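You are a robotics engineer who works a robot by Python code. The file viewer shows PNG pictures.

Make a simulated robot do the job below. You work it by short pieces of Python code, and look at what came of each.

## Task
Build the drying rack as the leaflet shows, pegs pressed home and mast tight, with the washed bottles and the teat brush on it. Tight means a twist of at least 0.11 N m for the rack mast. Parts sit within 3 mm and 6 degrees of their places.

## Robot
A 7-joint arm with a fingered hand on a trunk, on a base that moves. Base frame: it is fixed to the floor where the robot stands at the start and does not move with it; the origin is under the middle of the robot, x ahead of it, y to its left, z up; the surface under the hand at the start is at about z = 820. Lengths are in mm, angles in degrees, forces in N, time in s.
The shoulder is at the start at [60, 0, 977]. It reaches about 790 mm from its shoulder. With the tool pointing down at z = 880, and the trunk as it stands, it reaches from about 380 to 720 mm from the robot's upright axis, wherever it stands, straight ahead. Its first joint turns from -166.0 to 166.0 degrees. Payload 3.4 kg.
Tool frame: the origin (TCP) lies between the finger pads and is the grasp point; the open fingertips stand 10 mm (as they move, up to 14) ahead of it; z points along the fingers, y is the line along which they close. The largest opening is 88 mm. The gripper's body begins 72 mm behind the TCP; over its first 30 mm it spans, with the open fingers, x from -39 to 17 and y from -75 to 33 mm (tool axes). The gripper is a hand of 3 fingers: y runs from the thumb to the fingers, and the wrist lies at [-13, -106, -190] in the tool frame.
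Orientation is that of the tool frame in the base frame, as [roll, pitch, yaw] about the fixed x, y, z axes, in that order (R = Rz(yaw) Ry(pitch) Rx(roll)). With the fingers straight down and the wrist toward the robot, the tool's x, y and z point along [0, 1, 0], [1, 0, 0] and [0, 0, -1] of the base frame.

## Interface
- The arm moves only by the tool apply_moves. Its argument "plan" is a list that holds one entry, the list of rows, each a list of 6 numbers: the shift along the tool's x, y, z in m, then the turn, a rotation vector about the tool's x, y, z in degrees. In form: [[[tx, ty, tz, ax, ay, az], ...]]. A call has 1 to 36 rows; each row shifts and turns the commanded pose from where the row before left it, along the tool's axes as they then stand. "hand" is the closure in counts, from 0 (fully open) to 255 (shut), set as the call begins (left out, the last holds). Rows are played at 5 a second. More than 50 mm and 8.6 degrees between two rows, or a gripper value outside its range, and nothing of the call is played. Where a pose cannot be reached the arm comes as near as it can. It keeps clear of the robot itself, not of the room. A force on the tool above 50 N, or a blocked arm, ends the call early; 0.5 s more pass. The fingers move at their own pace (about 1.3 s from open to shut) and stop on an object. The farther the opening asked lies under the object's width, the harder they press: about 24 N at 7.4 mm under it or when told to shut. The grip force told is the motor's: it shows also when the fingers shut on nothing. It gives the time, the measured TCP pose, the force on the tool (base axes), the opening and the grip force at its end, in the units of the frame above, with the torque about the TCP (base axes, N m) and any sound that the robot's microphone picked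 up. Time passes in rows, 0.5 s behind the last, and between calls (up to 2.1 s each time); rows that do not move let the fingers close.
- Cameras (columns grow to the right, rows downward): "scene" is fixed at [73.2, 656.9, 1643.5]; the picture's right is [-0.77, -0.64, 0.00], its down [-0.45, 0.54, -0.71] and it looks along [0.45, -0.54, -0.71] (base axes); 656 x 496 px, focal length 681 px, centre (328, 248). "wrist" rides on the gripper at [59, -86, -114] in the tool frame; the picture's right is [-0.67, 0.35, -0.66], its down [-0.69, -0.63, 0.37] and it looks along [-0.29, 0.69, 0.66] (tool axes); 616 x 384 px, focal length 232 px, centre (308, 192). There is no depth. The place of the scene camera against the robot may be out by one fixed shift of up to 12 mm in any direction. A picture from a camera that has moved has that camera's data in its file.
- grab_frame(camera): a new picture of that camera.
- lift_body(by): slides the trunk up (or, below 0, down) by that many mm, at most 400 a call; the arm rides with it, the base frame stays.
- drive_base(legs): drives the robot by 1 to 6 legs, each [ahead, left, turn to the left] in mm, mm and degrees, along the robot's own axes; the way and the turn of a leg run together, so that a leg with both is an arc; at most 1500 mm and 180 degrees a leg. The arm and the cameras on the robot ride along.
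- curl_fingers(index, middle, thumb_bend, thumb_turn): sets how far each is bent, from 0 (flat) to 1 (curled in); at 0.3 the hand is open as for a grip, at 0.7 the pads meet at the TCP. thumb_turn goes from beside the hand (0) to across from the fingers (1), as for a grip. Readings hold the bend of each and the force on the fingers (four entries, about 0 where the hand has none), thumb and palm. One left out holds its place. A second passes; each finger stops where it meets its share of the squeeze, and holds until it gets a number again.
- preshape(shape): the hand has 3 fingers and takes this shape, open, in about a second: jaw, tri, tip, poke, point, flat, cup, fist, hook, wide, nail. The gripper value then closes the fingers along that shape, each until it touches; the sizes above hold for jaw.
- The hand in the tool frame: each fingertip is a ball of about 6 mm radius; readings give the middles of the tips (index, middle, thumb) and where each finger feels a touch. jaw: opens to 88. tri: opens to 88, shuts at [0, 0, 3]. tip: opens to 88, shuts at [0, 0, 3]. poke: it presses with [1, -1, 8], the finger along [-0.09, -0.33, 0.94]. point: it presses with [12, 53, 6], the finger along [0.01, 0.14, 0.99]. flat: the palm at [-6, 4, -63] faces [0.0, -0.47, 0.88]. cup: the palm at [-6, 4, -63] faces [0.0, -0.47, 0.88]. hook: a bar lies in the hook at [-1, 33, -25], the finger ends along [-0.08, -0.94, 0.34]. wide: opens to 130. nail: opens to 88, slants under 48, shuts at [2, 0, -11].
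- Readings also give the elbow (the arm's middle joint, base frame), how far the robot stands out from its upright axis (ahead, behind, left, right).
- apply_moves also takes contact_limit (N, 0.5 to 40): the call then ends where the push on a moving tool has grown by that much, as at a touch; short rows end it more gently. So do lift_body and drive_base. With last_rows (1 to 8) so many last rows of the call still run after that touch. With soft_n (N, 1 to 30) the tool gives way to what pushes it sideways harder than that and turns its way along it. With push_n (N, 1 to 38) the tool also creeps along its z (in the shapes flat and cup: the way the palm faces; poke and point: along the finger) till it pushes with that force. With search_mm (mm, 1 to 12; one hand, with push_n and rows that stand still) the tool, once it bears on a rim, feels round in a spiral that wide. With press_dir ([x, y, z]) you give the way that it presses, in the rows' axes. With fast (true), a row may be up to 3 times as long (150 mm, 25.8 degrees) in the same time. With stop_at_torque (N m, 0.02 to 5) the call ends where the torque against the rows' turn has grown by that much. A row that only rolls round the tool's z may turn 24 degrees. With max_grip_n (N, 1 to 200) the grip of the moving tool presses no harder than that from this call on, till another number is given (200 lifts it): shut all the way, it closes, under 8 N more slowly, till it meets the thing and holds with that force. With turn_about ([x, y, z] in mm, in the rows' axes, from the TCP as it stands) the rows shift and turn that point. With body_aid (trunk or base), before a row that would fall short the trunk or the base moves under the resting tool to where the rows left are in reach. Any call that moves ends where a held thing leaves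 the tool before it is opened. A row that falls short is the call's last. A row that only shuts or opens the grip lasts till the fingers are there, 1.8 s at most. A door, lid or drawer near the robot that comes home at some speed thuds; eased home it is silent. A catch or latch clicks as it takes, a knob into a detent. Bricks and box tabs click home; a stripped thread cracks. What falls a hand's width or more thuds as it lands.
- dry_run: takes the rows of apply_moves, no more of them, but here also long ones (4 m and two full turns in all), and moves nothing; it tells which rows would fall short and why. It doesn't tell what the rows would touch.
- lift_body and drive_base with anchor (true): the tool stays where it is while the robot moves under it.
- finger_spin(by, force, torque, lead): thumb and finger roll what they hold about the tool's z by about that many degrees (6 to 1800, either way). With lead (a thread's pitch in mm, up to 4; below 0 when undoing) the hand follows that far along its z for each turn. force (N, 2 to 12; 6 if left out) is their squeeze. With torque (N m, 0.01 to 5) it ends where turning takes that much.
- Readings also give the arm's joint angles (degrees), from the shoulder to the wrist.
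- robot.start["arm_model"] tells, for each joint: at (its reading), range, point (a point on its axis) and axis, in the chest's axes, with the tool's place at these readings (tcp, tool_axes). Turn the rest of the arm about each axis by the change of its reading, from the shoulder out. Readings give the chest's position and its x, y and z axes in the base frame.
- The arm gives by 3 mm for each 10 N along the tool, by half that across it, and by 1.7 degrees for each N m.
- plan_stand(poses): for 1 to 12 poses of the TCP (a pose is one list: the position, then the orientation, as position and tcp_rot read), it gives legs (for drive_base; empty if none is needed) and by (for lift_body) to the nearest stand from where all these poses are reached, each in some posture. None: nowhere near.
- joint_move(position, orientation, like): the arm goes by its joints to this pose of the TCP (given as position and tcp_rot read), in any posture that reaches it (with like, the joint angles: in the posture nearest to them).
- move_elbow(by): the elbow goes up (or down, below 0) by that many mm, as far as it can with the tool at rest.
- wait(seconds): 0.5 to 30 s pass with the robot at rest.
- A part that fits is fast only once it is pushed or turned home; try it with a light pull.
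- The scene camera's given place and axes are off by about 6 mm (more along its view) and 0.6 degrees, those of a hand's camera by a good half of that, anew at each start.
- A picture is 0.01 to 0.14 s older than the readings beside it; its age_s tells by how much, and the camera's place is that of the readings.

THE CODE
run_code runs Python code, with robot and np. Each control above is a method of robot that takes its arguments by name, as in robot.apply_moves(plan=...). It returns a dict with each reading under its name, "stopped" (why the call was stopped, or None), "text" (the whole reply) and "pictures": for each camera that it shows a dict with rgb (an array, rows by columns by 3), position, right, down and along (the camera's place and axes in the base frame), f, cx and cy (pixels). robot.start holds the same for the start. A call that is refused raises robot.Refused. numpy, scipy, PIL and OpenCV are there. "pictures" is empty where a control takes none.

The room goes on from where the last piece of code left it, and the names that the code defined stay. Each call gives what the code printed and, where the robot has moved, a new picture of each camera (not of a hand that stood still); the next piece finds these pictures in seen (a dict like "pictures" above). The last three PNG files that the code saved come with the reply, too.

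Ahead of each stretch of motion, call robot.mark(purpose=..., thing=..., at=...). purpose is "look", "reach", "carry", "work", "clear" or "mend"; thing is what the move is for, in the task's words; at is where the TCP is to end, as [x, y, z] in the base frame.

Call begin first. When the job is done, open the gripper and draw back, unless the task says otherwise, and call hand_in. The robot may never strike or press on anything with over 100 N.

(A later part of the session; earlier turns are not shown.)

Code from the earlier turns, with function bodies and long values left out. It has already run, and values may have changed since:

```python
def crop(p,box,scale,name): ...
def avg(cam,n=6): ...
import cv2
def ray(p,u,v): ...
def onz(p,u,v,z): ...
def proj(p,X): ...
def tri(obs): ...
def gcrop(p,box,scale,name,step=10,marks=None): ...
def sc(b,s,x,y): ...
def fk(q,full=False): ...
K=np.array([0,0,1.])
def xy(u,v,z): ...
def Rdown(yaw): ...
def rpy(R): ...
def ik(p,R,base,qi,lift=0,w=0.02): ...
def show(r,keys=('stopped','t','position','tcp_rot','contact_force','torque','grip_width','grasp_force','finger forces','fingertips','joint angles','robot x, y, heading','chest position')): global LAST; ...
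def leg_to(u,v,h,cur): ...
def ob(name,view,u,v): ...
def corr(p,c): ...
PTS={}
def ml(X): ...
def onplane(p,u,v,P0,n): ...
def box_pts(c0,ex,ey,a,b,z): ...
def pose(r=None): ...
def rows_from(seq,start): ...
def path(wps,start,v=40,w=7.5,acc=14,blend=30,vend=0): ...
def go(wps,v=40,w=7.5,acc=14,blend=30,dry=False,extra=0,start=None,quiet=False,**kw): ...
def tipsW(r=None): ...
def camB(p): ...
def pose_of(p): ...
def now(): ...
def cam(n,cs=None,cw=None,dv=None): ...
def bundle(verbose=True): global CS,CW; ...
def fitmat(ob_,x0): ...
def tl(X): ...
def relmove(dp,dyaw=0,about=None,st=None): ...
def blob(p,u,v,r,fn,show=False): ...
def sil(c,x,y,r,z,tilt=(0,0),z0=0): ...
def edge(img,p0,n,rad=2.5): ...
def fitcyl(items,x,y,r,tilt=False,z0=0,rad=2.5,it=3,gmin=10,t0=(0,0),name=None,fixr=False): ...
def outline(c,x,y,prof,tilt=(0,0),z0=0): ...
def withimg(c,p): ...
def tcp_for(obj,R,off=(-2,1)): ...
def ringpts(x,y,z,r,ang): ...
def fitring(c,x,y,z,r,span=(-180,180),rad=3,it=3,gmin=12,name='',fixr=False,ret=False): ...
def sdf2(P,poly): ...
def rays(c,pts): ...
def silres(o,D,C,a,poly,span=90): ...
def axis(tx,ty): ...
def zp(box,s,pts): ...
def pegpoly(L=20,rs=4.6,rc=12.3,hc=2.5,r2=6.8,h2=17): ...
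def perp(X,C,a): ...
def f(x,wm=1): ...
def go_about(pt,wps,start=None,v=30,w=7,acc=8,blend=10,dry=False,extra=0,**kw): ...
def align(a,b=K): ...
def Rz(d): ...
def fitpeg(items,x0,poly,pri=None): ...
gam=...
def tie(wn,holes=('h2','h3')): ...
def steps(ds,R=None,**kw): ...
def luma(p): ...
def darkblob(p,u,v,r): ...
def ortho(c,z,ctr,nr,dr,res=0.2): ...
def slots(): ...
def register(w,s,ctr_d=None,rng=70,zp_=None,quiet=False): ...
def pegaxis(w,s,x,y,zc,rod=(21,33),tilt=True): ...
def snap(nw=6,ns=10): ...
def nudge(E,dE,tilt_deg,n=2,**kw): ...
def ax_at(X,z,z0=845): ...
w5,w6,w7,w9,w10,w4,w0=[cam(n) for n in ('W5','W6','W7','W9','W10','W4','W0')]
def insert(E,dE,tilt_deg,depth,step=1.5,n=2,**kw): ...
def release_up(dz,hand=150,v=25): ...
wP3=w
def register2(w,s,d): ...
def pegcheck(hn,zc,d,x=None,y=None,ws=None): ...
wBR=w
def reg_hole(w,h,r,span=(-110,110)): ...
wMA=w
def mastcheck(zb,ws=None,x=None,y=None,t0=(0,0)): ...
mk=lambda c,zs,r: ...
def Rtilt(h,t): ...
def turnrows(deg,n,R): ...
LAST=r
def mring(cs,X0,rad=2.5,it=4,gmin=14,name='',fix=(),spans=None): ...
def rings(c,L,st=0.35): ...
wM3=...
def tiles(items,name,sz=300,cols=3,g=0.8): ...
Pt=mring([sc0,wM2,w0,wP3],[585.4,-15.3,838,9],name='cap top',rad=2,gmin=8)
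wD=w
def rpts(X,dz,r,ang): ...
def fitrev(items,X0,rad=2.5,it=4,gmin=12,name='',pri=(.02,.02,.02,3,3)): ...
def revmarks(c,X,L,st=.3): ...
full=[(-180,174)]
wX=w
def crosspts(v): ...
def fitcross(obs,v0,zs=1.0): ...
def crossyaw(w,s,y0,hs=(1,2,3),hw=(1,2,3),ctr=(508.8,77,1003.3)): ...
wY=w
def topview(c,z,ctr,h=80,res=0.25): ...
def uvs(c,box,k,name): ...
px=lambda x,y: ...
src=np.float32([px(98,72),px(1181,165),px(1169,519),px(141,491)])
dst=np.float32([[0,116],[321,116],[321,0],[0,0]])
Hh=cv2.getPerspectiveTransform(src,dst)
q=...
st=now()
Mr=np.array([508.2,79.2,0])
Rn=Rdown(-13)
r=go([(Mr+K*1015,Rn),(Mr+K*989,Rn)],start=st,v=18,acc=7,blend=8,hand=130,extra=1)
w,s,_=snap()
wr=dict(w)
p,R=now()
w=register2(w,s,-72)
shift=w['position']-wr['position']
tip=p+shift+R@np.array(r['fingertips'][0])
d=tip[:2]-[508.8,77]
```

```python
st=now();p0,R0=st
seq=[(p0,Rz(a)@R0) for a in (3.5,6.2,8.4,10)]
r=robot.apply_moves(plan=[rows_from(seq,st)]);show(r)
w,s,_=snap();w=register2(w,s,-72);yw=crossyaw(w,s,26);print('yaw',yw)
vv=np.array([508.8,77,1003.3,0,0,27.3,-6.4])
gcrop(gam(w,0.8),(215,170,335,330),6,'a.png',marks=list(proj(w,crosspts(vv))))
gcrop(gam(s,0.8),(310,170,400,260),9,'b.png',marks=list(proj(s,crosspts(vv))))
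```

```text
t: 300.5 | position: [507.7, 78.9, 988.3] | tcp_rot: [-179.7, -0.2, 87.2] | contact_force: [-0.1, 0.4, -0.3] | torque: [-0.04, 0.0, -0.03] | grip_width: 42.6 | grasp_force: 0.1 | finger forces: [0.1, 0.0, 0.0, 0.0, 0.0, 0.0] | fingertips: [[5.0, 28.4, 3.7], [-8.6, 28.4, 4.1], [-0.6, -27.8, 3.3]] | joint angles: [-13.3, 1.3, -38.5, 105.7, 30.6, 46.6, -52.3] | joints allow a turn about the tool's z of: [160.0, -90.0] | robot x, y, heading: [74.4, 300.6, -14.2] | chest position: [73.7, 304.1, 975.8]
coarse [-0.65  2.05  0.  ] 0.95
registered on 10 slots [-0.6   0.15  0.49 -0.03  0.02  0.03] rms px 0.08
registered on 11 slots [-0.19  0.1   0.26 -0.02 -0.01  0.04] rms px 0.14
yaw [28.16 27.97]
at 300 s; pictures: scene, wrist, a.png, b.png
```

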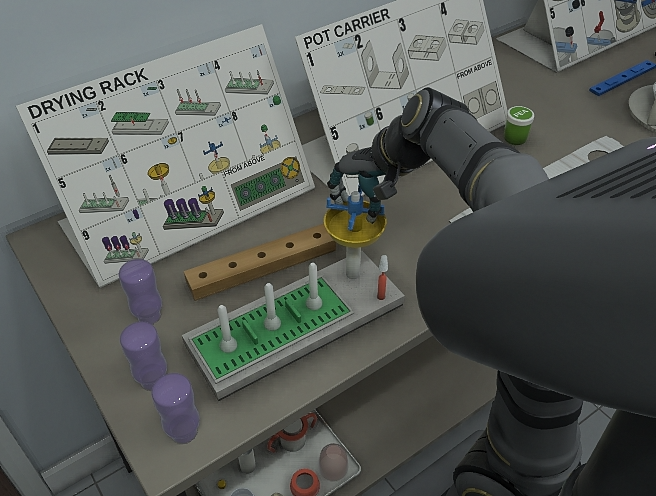

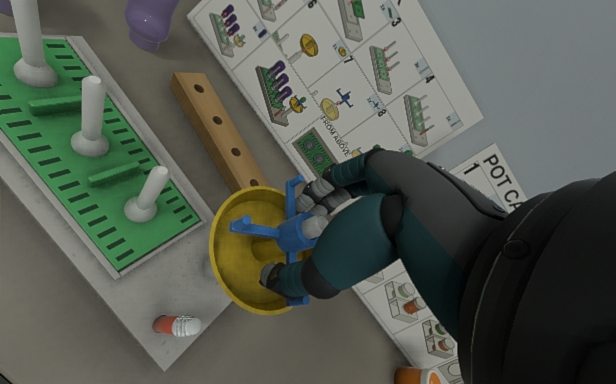

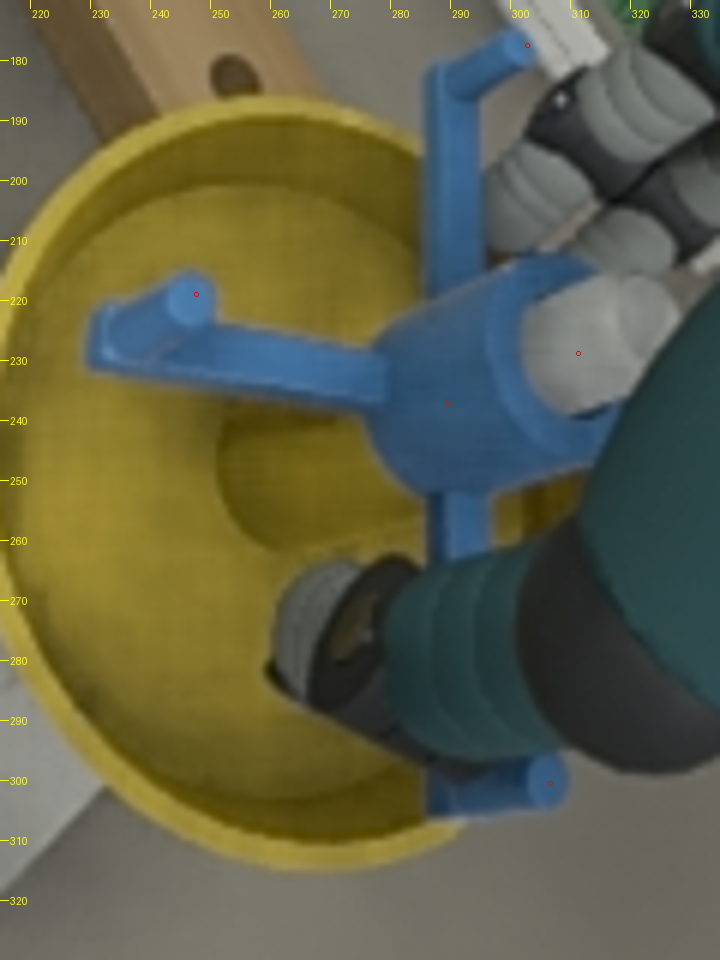

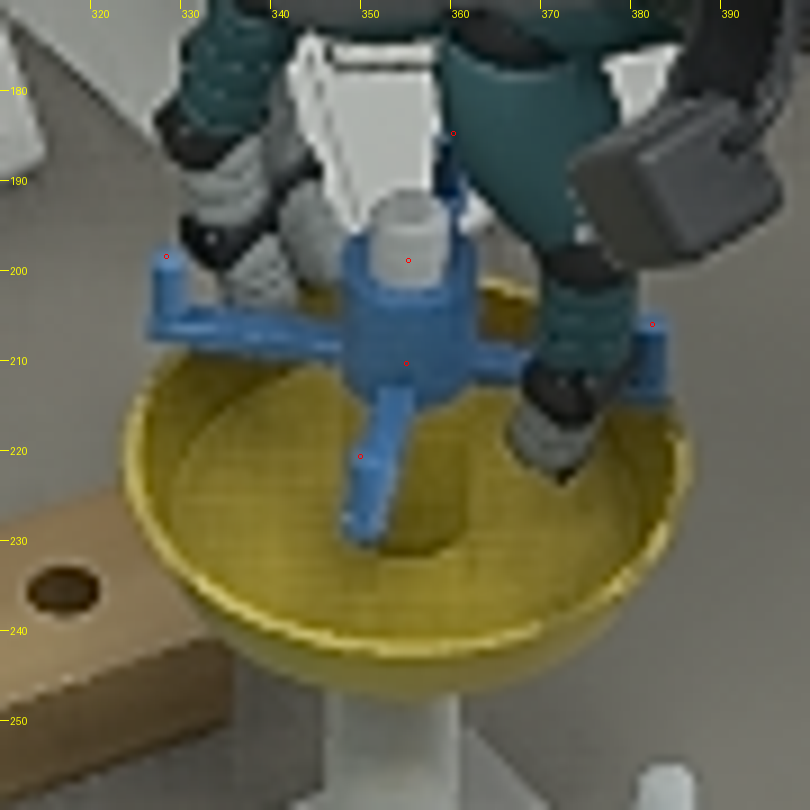

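```python
st=now();p,R=st
Rk=Rdown(28);Pg=tcp_for([586.6,-13.0],Rk,(-1.5,0))
R1=Rz(-5)@R
wps2=[(np.array([562,15,1030.]),Rdown(14)),(Pg+K*965,Rk),(Pg+K*858,Rk)]
txt=robot.dry_run(plan=[rows_from(path([(p+K*46,R1)]+wps2+[(Pg+K*832,Rk)],st),st)])['text'];print(txt)
if 'every row' in txt:
    robot.mark(purpose='clear',thing='blue cross',at=list(map(float,p+K*46)))
    seq=[(p+K*0.5,Rz(-3)@R),(p+K*5,R1),(p+K*16,R1),(p+K*31,R1),(p+K*46,R1)]
    r=robot.apply_moves(plan=[rows_from(seq,st)]);show(r)
    robot.mark(purpose='reach',thing='green cap',at=list(map(float,Pg+K*832.5)))
    r=go(wps2,start=now(),v=34,acc=10,blend=22,hand=150)
    w,s,_=snap();p,R=now();print(p,Pg,'yaw',crossyaw(w,s,27)[1])
    Xs=fitring(w,586.6,-13,Pt[2],Pt[3],name='cap top',fixr=True,gmin=8);print(R.T@(np.r_[Xs[:2],p[2]]-p))
    tiles([(w,Pt[:3],60,rings(w,[(*Xs[:2],Pt[2],Pt[3]),(*Xs[:2],819.5,12.7)])),(s,Pt[:3]+K*40,110,[])],'a.png',sz=700,cols=2)
```

```text
every row is in reach
fingertips at the last pose, as now bent (base frame): [[609.0, 5.0, 829.0], [615.0, -8.0, 828.0], [562.0, -26.0, 829.0]]
t: 302.0 | position: [506.9, 79.3, 1034.4] | tcp_rot: [-179.8, -0.2, 82.4] | contact_force: [-1.0, 0.6, -0.2] | torque: [-0.02, -0.01, 0.03] | grip_width: 42.6 | grasp_force: 0.1 | finger forces: [0.0, 0.0, 0.0, 0.0, 0.1, 0.1] | fingertips: [[5.0, 28.4, 3.7], [-8.6, 28.4, 4.1], [-0.6, -27.8, 3.3]] | joint angles: [-14.1, -1.7, -37.0, 100.0, 21.3, 50.7, -38.7] | joints allow a turn about the tool's z of: [140.0, -90.0] | robot x, y, heading: [74.4, 300.6, -14.2] | chest position: [73.7, 304.1, 975.8]
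t: 304.9 | position: [586.9, -13.5, 858.5] | tcp_rot: [-179.7, -0.2, 117.9] | contact_force: [0.3, -0.1, -0.3] | torque: [0.0, -0.01, -0.01] | grip_width: 34.4 | grasp_force: 0.0 | finger forces: [0.0, 0.0, 0.0, 0.0, 0.0, 0.0] | fingertips: [[6.0, 24.2, 4.1], [-8.9, 24.3, 3.6], [-0.2, -24.9, 3.5]] | joint angles: [14.9, 49.6, -27.4, 64.3, 60.9, 70.7, -96.3] | joints allow a turn about the tool's z of: [160.0, -30.0] | robot x, y, heading: [74.4, 300.6, -14.2] | chest position: [74.1, 303.8, 975.6]
   rows 12 err [ 1.   -1.82  0.5 ]
code127:14: RuntimeWarning: invalid value encountered in scalar divide
  b=np.array(best);wt=np.clip(b[:,0]-0.95*b[:,0].max(),0,None);out.append((wt*b[:,1]).sum()/wt.sum())
[586.6  -13.55 858.64] [585.9  -11.68   0.  ] yaw 27.653003203078953
cap top [586.01 -14.27   9.17] n 54 rms 0.53
[-0.37 -0.86  0.  ]
at 305 s; pictures: scene, wrist, a.png
```

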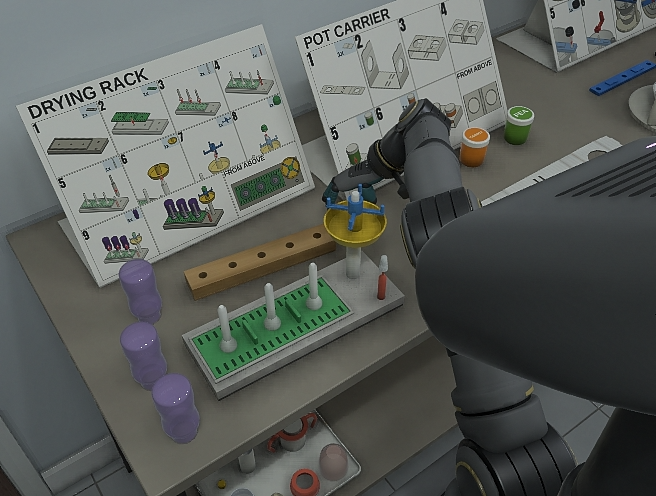

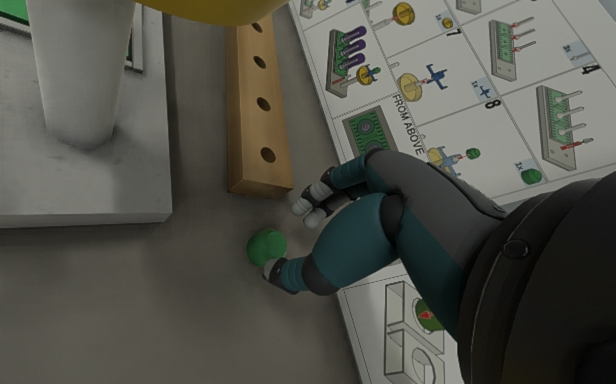

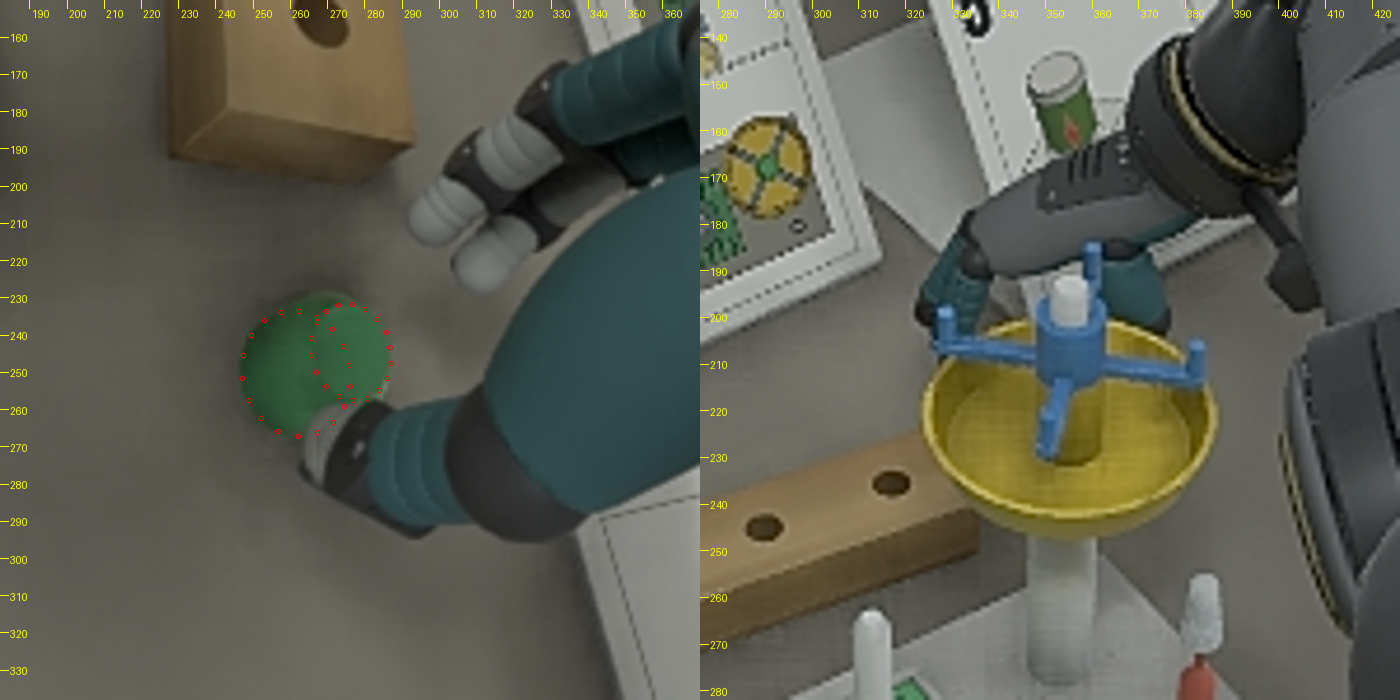

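```python
def segdist(a,b,q):
    t=np.clip((q-a)@(b-a)/((b-a)@(b-a)),0,1);return np.linalg.norm(a+t*(b-a)-q)
el=np.array(LAST['elbow']);wr_=p+R@np.array([-13,-106,-190]);print(el,wr_,segdist(el-K*26,wr_-K*26,np.array([508,77,1000.])))
r=steps([[-0.9,0.8,-5],[0,0,-5],[0,0,-5],[0,0,-5],[0,0,-4],[0,0,-2.2]],contact_limit=3)
p,R=now();print(p)
if not r['stopped'] and p[2]<834.5:
    r=steps([[0,0,0]]*4,hand=210)
    st=now();p,R=st;zP=p[2]-819.4;print('zP',zP)
    wP0=snap()[0]
    if r['grasp_force']>3 and 15<r['grip_width']<28:
        Rp=Rdown(38);Mg=tcp_for([508.0,79.0],Rp,(-1.5,0))
        robot.mark(purpose='carry',thing='green cap',at=[float(Mg[0]),float(Mg[1]),float(1003+zP)])
        wps=[(p+K*130,R),(np.array([575,0,1045.]),Rdown(32)),(Mg+K*1046,Rp),(Mg+K*(1022+zP),Rp)]
        r=go(wps,start=st,v=38,acc=10,blend=20)
        w,s,_=snap();p,R=now();print(p,Mg)
        gcrop(gam(w,0.8),(200,170,340,320),7,'a.png')
        gcrop(gam(s,0.8),(315,150,395,250),10,'b.png')
```

```text
[ 317.5  168.3 1120.5] [ 499.78  -74.66 1048.99] 109.2248255527769
t: 306.5 | position: [584.9, -12.6, 832.1] | tcp_rot: [-179.7, -0.2, 117.8] | contact_force: [0.6, -0.5, 0.1] | torque: [-0.02, -0.07, 0.02] | grip_width: 34.4 | grasp_force: 0.1 | finger forces: [0.1, 0.0, 0.1, 0.0, 0.0, 0.0] | fingertips: [[6.0, 24.2, 4.1], [-8.9, 24.3, 3.6], [-0.2, -24.9, 3.5]] | joint angles: [15.3, 51.2, -26.1, 66.4, 61.9, 67.9, -99.2] | joints allow a turn about the tool's z of: [160.0, -30.0] | robot x, y, heading: [74.4, 300.6, -14.2] | chest position: [74.1, 303.8, 975.6]
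[585.15 -12.61 831.77]
t: 308.5 | position: [584.8, -12.6, 832.0] | tcp_rot: [-179.7, -0.2, 117.8] | contact_force: [0.4, -0.1, -0.4] | mean force: [-0.13, 0.04, -0.03] | torque: [0.06, 0.0, -0.03] | grip_width: 17.7 | grasp_force: 8.8 | finger forces: [7.0, 3.2, 0.0, 0.0, 9.8, 0.1] | fingertips: [[4.5, 14.2, 4.1], [-9.0, 15.2, 3.5], [-0.7, -15.6, 1.7]] | touch: [[3.4, 11.8, 3.4], [-8.4, 12.1, 2.3], [-0.2, -12.2, 1.2]] | joint angles: [15.3, 51.2, -26.1, 66.4, 61.9, 67.9, -99.2] | joints allow a turn about the tool's z of: [160.0, -30.0] | robot x, y, heading: [74.4, 300.6, -14.2] | chest position: [74.1, 303.8, 975.6]
zP 12.246554756243654
t: 311.6 | position: [505.0, 80.8, 1033.1] | tcp_rot: [179.6, 0.6, 128.1] | contact_force: [0.0, -1.4, -0.8] | torque: [-0.03, -0.02, -0.04] | grip_width: 17.8 | grasp_force: 9.3 | finger forces: [6.0, 2.1, 0.0, 0.0, 7.8, 0.0] | fingertips: [[4.6, 13.9, 2.8], [-9.0, 15.2, 3.5], [1.7, -17.3, 3.8]] | touch: [[4.5, 11.1, 2.5], [-7.2, 12.4, 3.2], [-0.5, -11.9, 2.0]] | joint angles: [2.6, 16.0, -33.2, 81.9, 46.4, 84.1, -92.0] | joints allow a turn about the tool's z of: [190.0, -40.0] | robot x, y, heading: [74.4, 300.6, -14.2] | chest position: [73.8, 304.0, 976.0]
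   rows 13 err [-2.08  0.62 -1.15]
[ 504.98   80.91 1033.2 ] [507.08  80.18   0.  ]
at 312 s; pictures: scene, wrist, a.png, b.png
```

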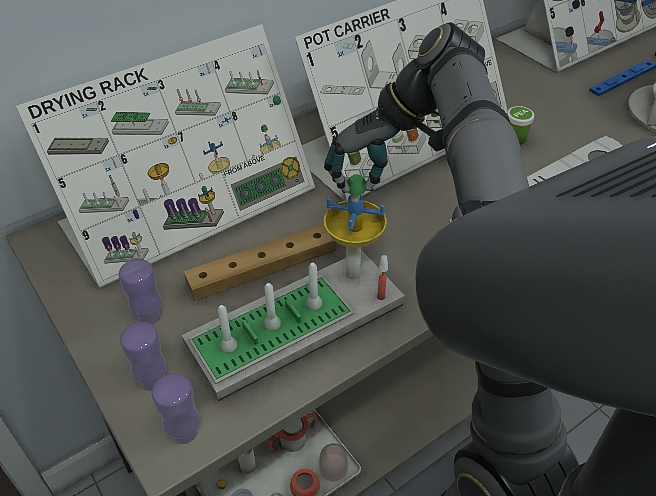

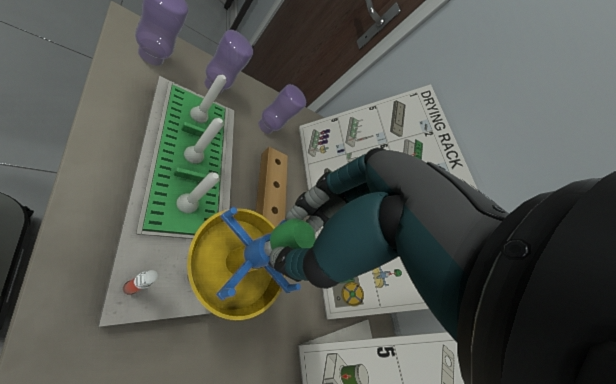

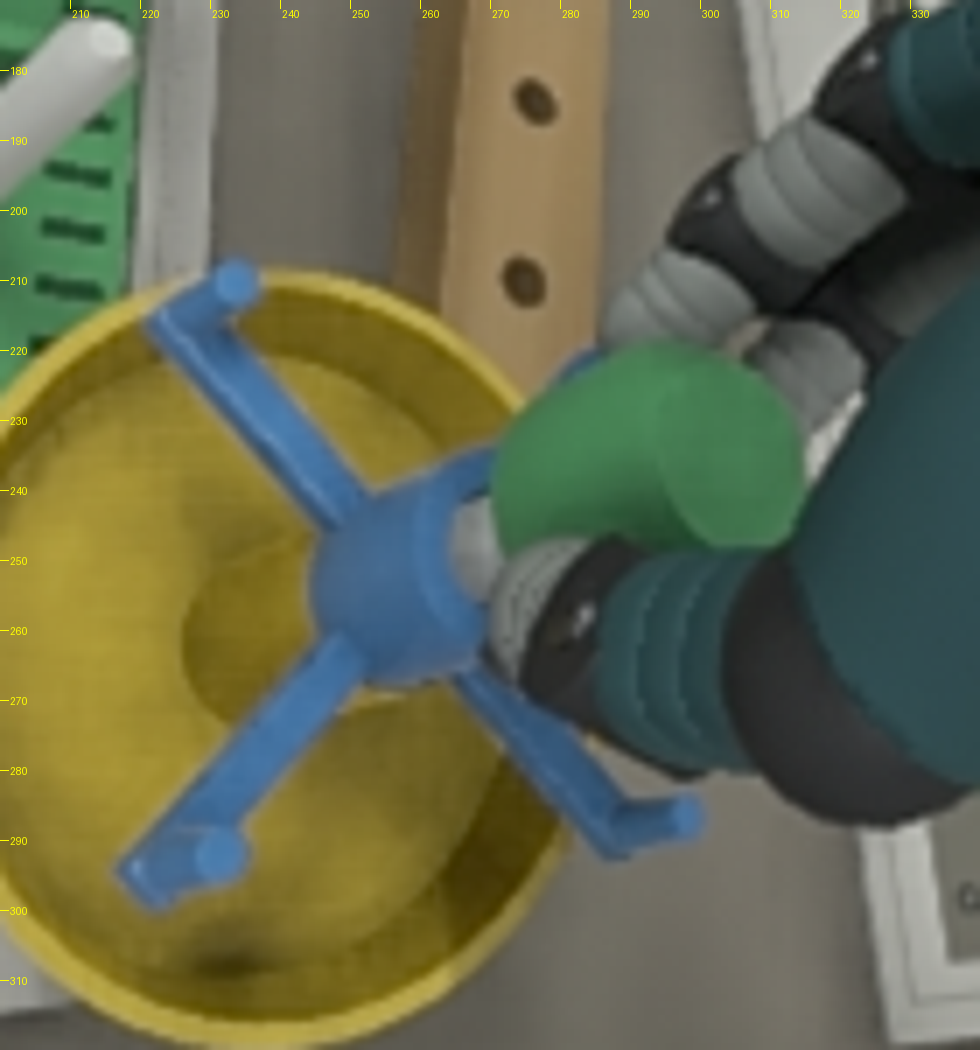

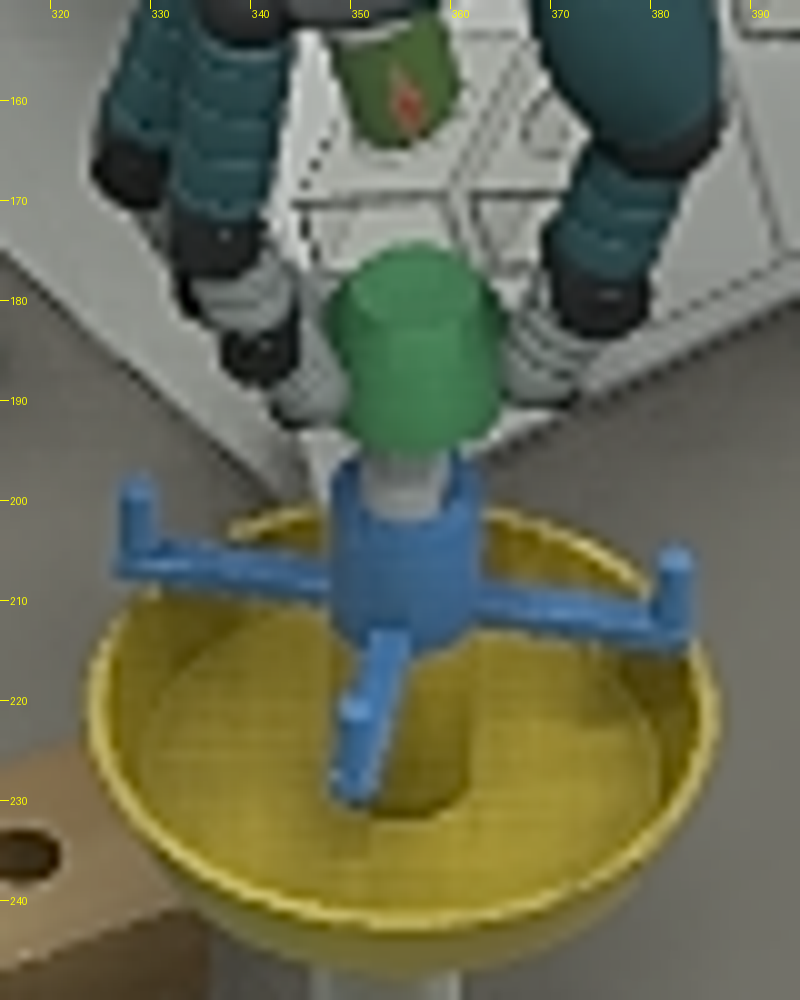

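```python
w=register2(w,s,-72);wK=w;sK=s
t0,e=tri([(w,303.7,236.2),(s,356.5,178.3)]);print(t0,e)
ct=mring([w,s],[*t0,9.2],name='cap top',rad=1.5,gmin=5)
Xk=fitrev([(w,0,12.7,[(-75,20)]),(s,0,12.7,[(-60,60)]),(w,19.8,9.2,full),(s,19.8,9.2,full)],[ct[0],ct[1],ct[2]-19.8,0,0],rad=1.5,gmin=5,name='cap',pri=(.02,.02,.02,5,5))
hb_=mring([w,s],[508.8,77,981.3,11.1],name='hub foot',rad=1.5,gmin=10,spans=[(-80,80),(-80,80)],fix=(3,))
rb=mring([w,s],[508.8,77,1003.3,6.0],name='rod at hub',rad=1.5,gmin=10,spans=[(-70,50),(-80,80)],fix=(3,))
Xr=fitcyl([(s,1004,1011),(w,987,1000,5.1),(s,987,1000,5.1)],508.8,77,6,rad=1.5,gmin=8,name='rod+hub')
L=[(0,12.7),(13,12.7),(19.8,9.2)]
gcrop(gam(w,0.8),(235,205,325,280),10,'a.png',marks=revmarks(w,Xk,L)+rings(w,[hb_,rb]))
gcrop(gam(s,0.8),(335,168,378,222),16,'b.png',marks=revmarks(s,Xk,L)+rings(s,[hb_,rb]))
```

```text
coarse [-0.72  1.02  0.  ] 0.94
registered on 12 slots [ 0.19  0.17 -0.55 -0.03  0.02  0.04] rms px 0.07
registered on 12 slots [ 0.02  0.   -0.18 -0.01  0.01  0.02] rms px 0.07
[ 507.09   77.64 1041.92] [array([ 1.  , -0.15]), array([0.2 , 0.42])]
cap top [ 506.58   78.35 1042.84    9.06] n [44, 45] rms 0.42
cap [ 506.45   77.92 1022.88] tilt [0.81 1.24] n [16, 21, 59, 60] rms 0.40
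hub foot [508.51  77.15 981.12  11.1 ] n [21, 21] rms 0.43
rod at hub [ 507.82   77.46 1003.03    6.  ] n [16, 21] rms 0.32
rod+hub [508.33  77.14   6.09] tilt [0. 0.] n 32 rms 0.49
at 312 s; pictures: a.png, b.png
```

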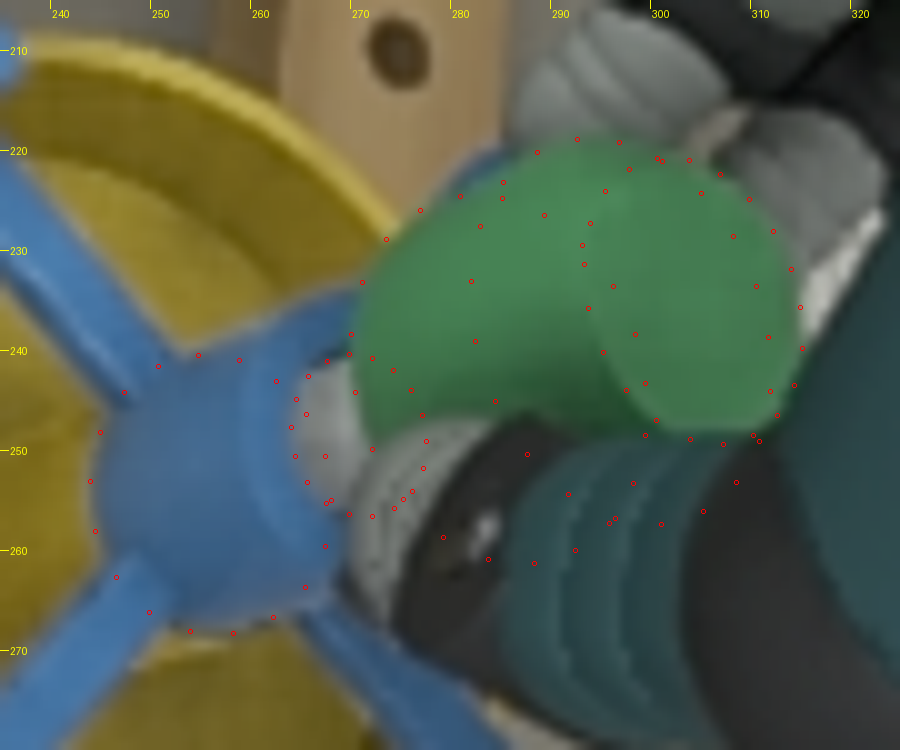

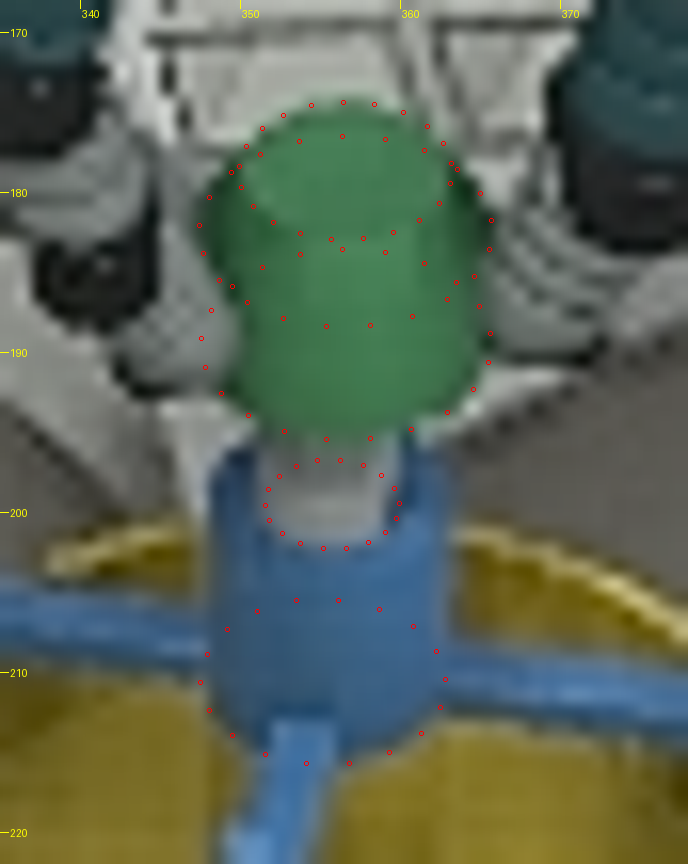

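```python
p0=now()[0]
r=steps([[1.7,-0.7,-1.5],[0,0,-2.5],[0,0,-2.5],[0,0,-2.5],[0,0,-2.5],[0,0,-2.5],[0,0,-2],[0,0,-2],[0,0,-1.5],[0,0,-1.5],[0,0,-1.5]],contact_limit=5)
p,R=now();print(p-p0,'cap underside',1022.9+p[2]-p0[2])
w,s,_=snap();w=register2(w,s,-72)
gcrop(gam(w,0.8),(235,200,335,285),9,'a.png')
gcrop(gam(s,0.8),(325,168,388,232),14,'b.png')
```

```text
t: 314.5 | position: [508.2, 80.7, 1015.4] | tcp_rot: [179.5, 0.6, 128.2] | contact_force: [-0.5, 1.3, 3.2] | torque: [0.01, 0.0, 0.01] | grip_width: 18.4 | grasp_force: 9.7 | finger forces: [7.4, 3.6, 0.0, 0.0, 10.0, 0.0] | fingertips: [[4.6, 13.9, 2.8], [-9.0, 15.2, 3.5], [1.6, -16.2, 2.5]] | touch: [[2.9, 11.1, 3.5], [-7.2, 12.1, 2.9], [-0.5, -11.6, 1.9]] | joint angles: [3.0, 16.7, -32.7, 84.4, 47.0, 81.8, -94.1] | joints allow a turn about the tool's z of: [190.0, -50.0] | robot x, y, heading: [74.4, 300.6, -14.2] | chest position: [73.6, 304.2, 975.9] | stopped in row 11: the force on the tool changed by as much as was asked; the commanded pose now lies on the row's line, as far along as the tool got
[  2.34  -0.54 -18.35] cap underside 1004.5480523939787
coarse [-1.28  1.73  0.  ] 0.94
registered on 11 slots [ 0.05  0.2  -0.28  0.01 -0.    0.  ] rms px 0.06
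registered on 11 slots [ 0.03  0.08 -0.07  0.01  0.    0.  ] rms px 0.06
at 315 s; pictures: scene, wrist, a.png, b.png
```

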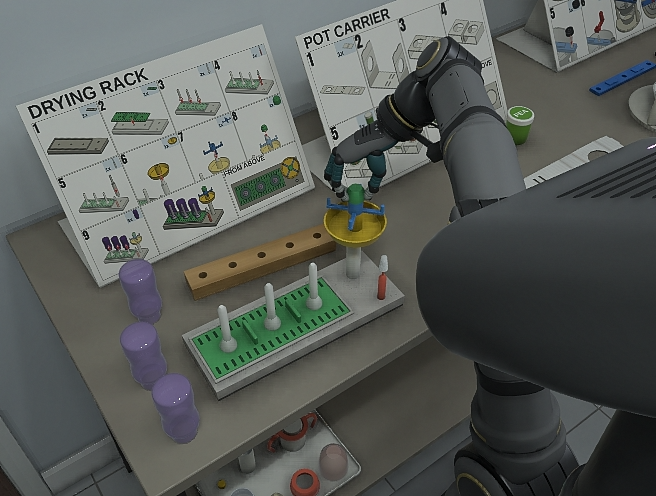

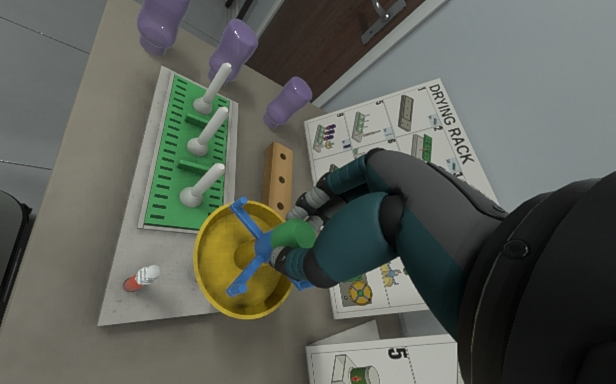

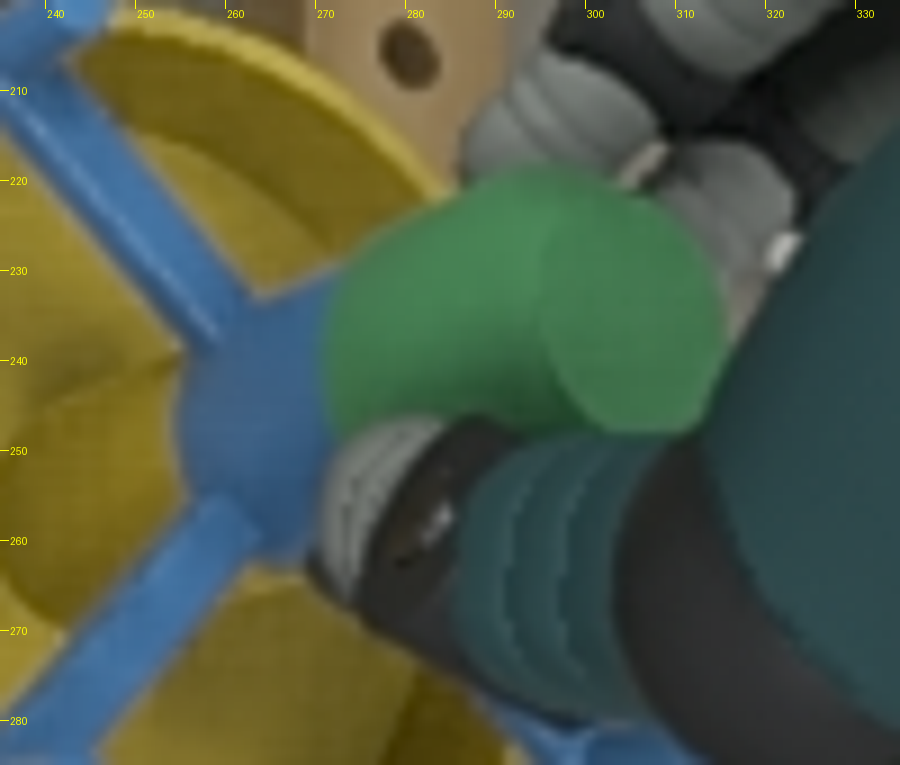

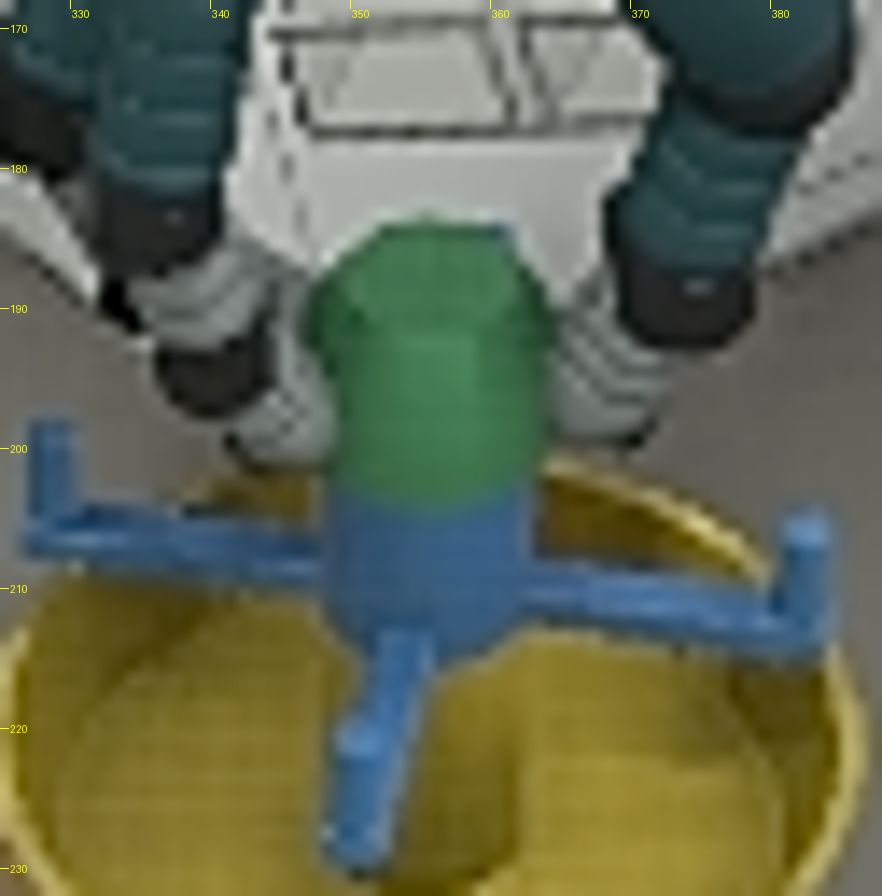

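```python
def capz(w,s):
    ct=mring([w,s],[508.4,77.2,1024.5,9.1],name='cap top',rad=1.5,gmin=5,fix=(3,))
    cb=mring([w,s],[508.4,77.2,1004.7,12.7],name='cap foot',rad=1.5,gmin=8,spans=[(-70,20),(-50,50)],fix=(3,))
    return ct,cb
capz(w,s)
p0=now()[0]
r=steps([[0,0,-0.8]]*9,contact_limit=10)
print(now()[0]-p0)
w,s,_=snap();w=register2(w,s,-72);capz(w,s)
gcrop(gam(s,0.8),(325,168,388,232),14,'b.png')
```

```text
cap top [ 508.29   77.03 1024.61    9.1 ] n [43, 45] rms 0.42
cap foot [ 508.78   76.69 1004.06   12.7 ] n [12, 13] rms 0.21
t: 317.0 | position: [508.2, 80.8, 1014.9] | tcp_rot: [179.5, 0.6, 128.1] | contact_force: [-0.4, 0.7, 5.9] | torque: [0.02, -0.03, -0.02] | grip_width: 18.7 | grasp_force: 10.8 | finger forces: [7.9, 3.8, 0.1, 0.0, 10.4, 0.1] | fingertips: [[4.6, 13.9, 2.8], [-9.0, 15.2, 3.5], [1.6, -16.2, 2.5]] | touch: [[4.3, 10.7, 3.4], [-6.6, 12.5, 3.0], [-0.1, -11.7, 2.3]] | joint angles: [3.0, 16.7, -32.5, 84.5, 46.9, 81.6, -94.1] | joints allow a turn about the tool's z of: [190.0, -50.0] | robot x, y, heading: [74.4, 300.6, -14.2] | chest position: [73.5, 304.3, 975.9] | heard: snap | stopped in row 9: the force on the tool changed by as much as was asked; the commanded pose now lies on the row's line, as far along as the tool got
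[ 0.    0.13 -0.45]
coarse [-1.28  1.73  0.  ] 0.94
registered on 11 slots [ 0.16  0.16 -0.36 -0.    0.02  0.01] rms px 0.06
registered on 11 slots [-0.    0.03 -0.13  0.    0.01  0.01] rms px 0.06
cap top [ 508.19   77.25 1024.97    9.1 ] n [43, 44] rms 0.47
cap foot [ 508.99   76.86 1004.21   12.7 ] n [11, 13] rms 0.19
at 317 s; pictures: scene, wrist, b.png
```

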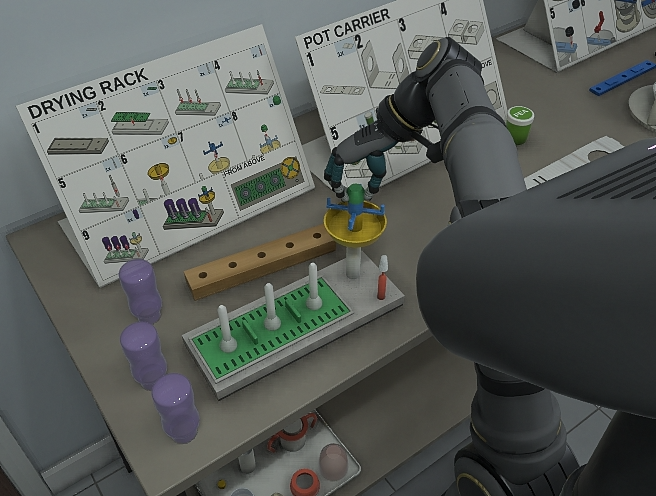

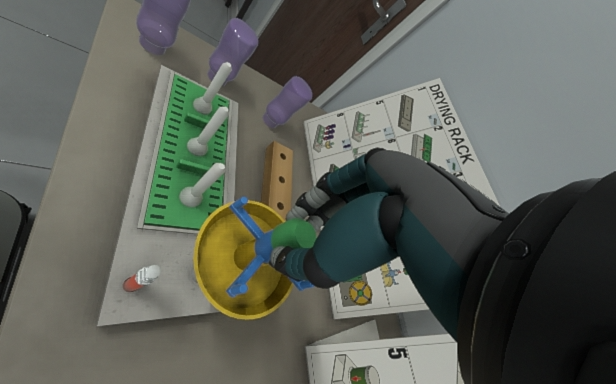

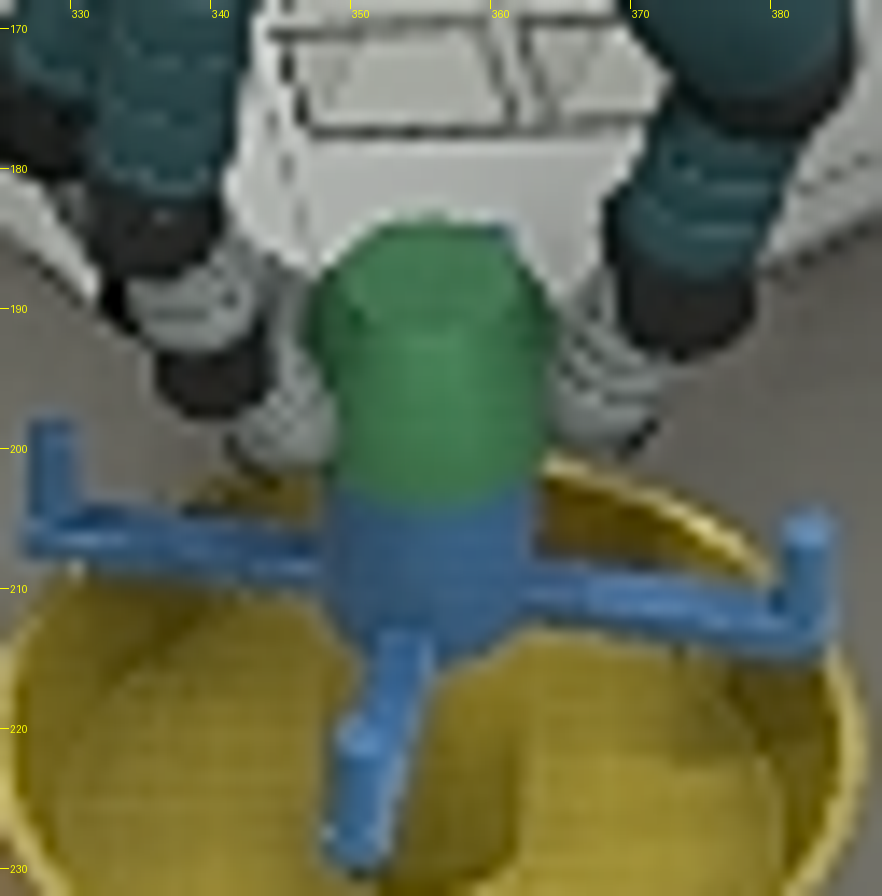

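```python
wB=w;sB=s
B0=[(709.8,328.6),(615.3,401.1),(519.1,427.5)]
for n,c in (('wB',wB),('wD',wD),('wX',wX),('wY',wY),('w9',w9),('wP3',wP3),('wMA',wMA),('wBR',wBR),('s',s)):
    print(n,c['position'],[proj(c,np.array([*b,870.])).round() for b in B0])
it=[]
for b in B0:
    for c in (s,wD,wX):
        it.append((c,[*b,870],65,rings(c,[(*b,920,28),(*b,820,18)])))
tiles(it,'a.png',sz=440,g=0.7)
```

```text
wB [ 404.42   72.86 1129.84] [array([283., 105.]), array([228.,  56.]), array([159.,  16.])]
wD [ 406.02   68.52 1166.64] [array([278., 120.]), array([227.,  76.]), array([164.,  43.])]
wX [ 417.78  129.4  1156.83] [array([173.,  51.]), array([56.,  8.]), array([-111.,  -19.])]
wY [ 414.28  128.14 1148.52] [array([186.,  60.]), array([77., 13.]), array([-80., -22.])]
w9 [ 633.96  313.5  1066.86] [array([120., 194.]), array([-298.,  341.]), array([-5409.,  3147.])]
wP3 [ 615.65  235.53 1025.08] [array([-213.,   58.]), array([16411., -1591.]), array([1238., -232.])]
wMA [ 525.55  101.28 1091.17] [array([223.,  73.]), array([119.,  -3.]), array([-46., -86.])]
wBR [540.78 128.01 994.46] [array([-191., -286.]), array([-17900., -10199.]), array([1384.,  514.])]
s [  67.61  661.4  1648.09] [array([145., 296.]), array([148., 360.]), array([180., 412.])]
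at 317 s; pictures: a.png
```

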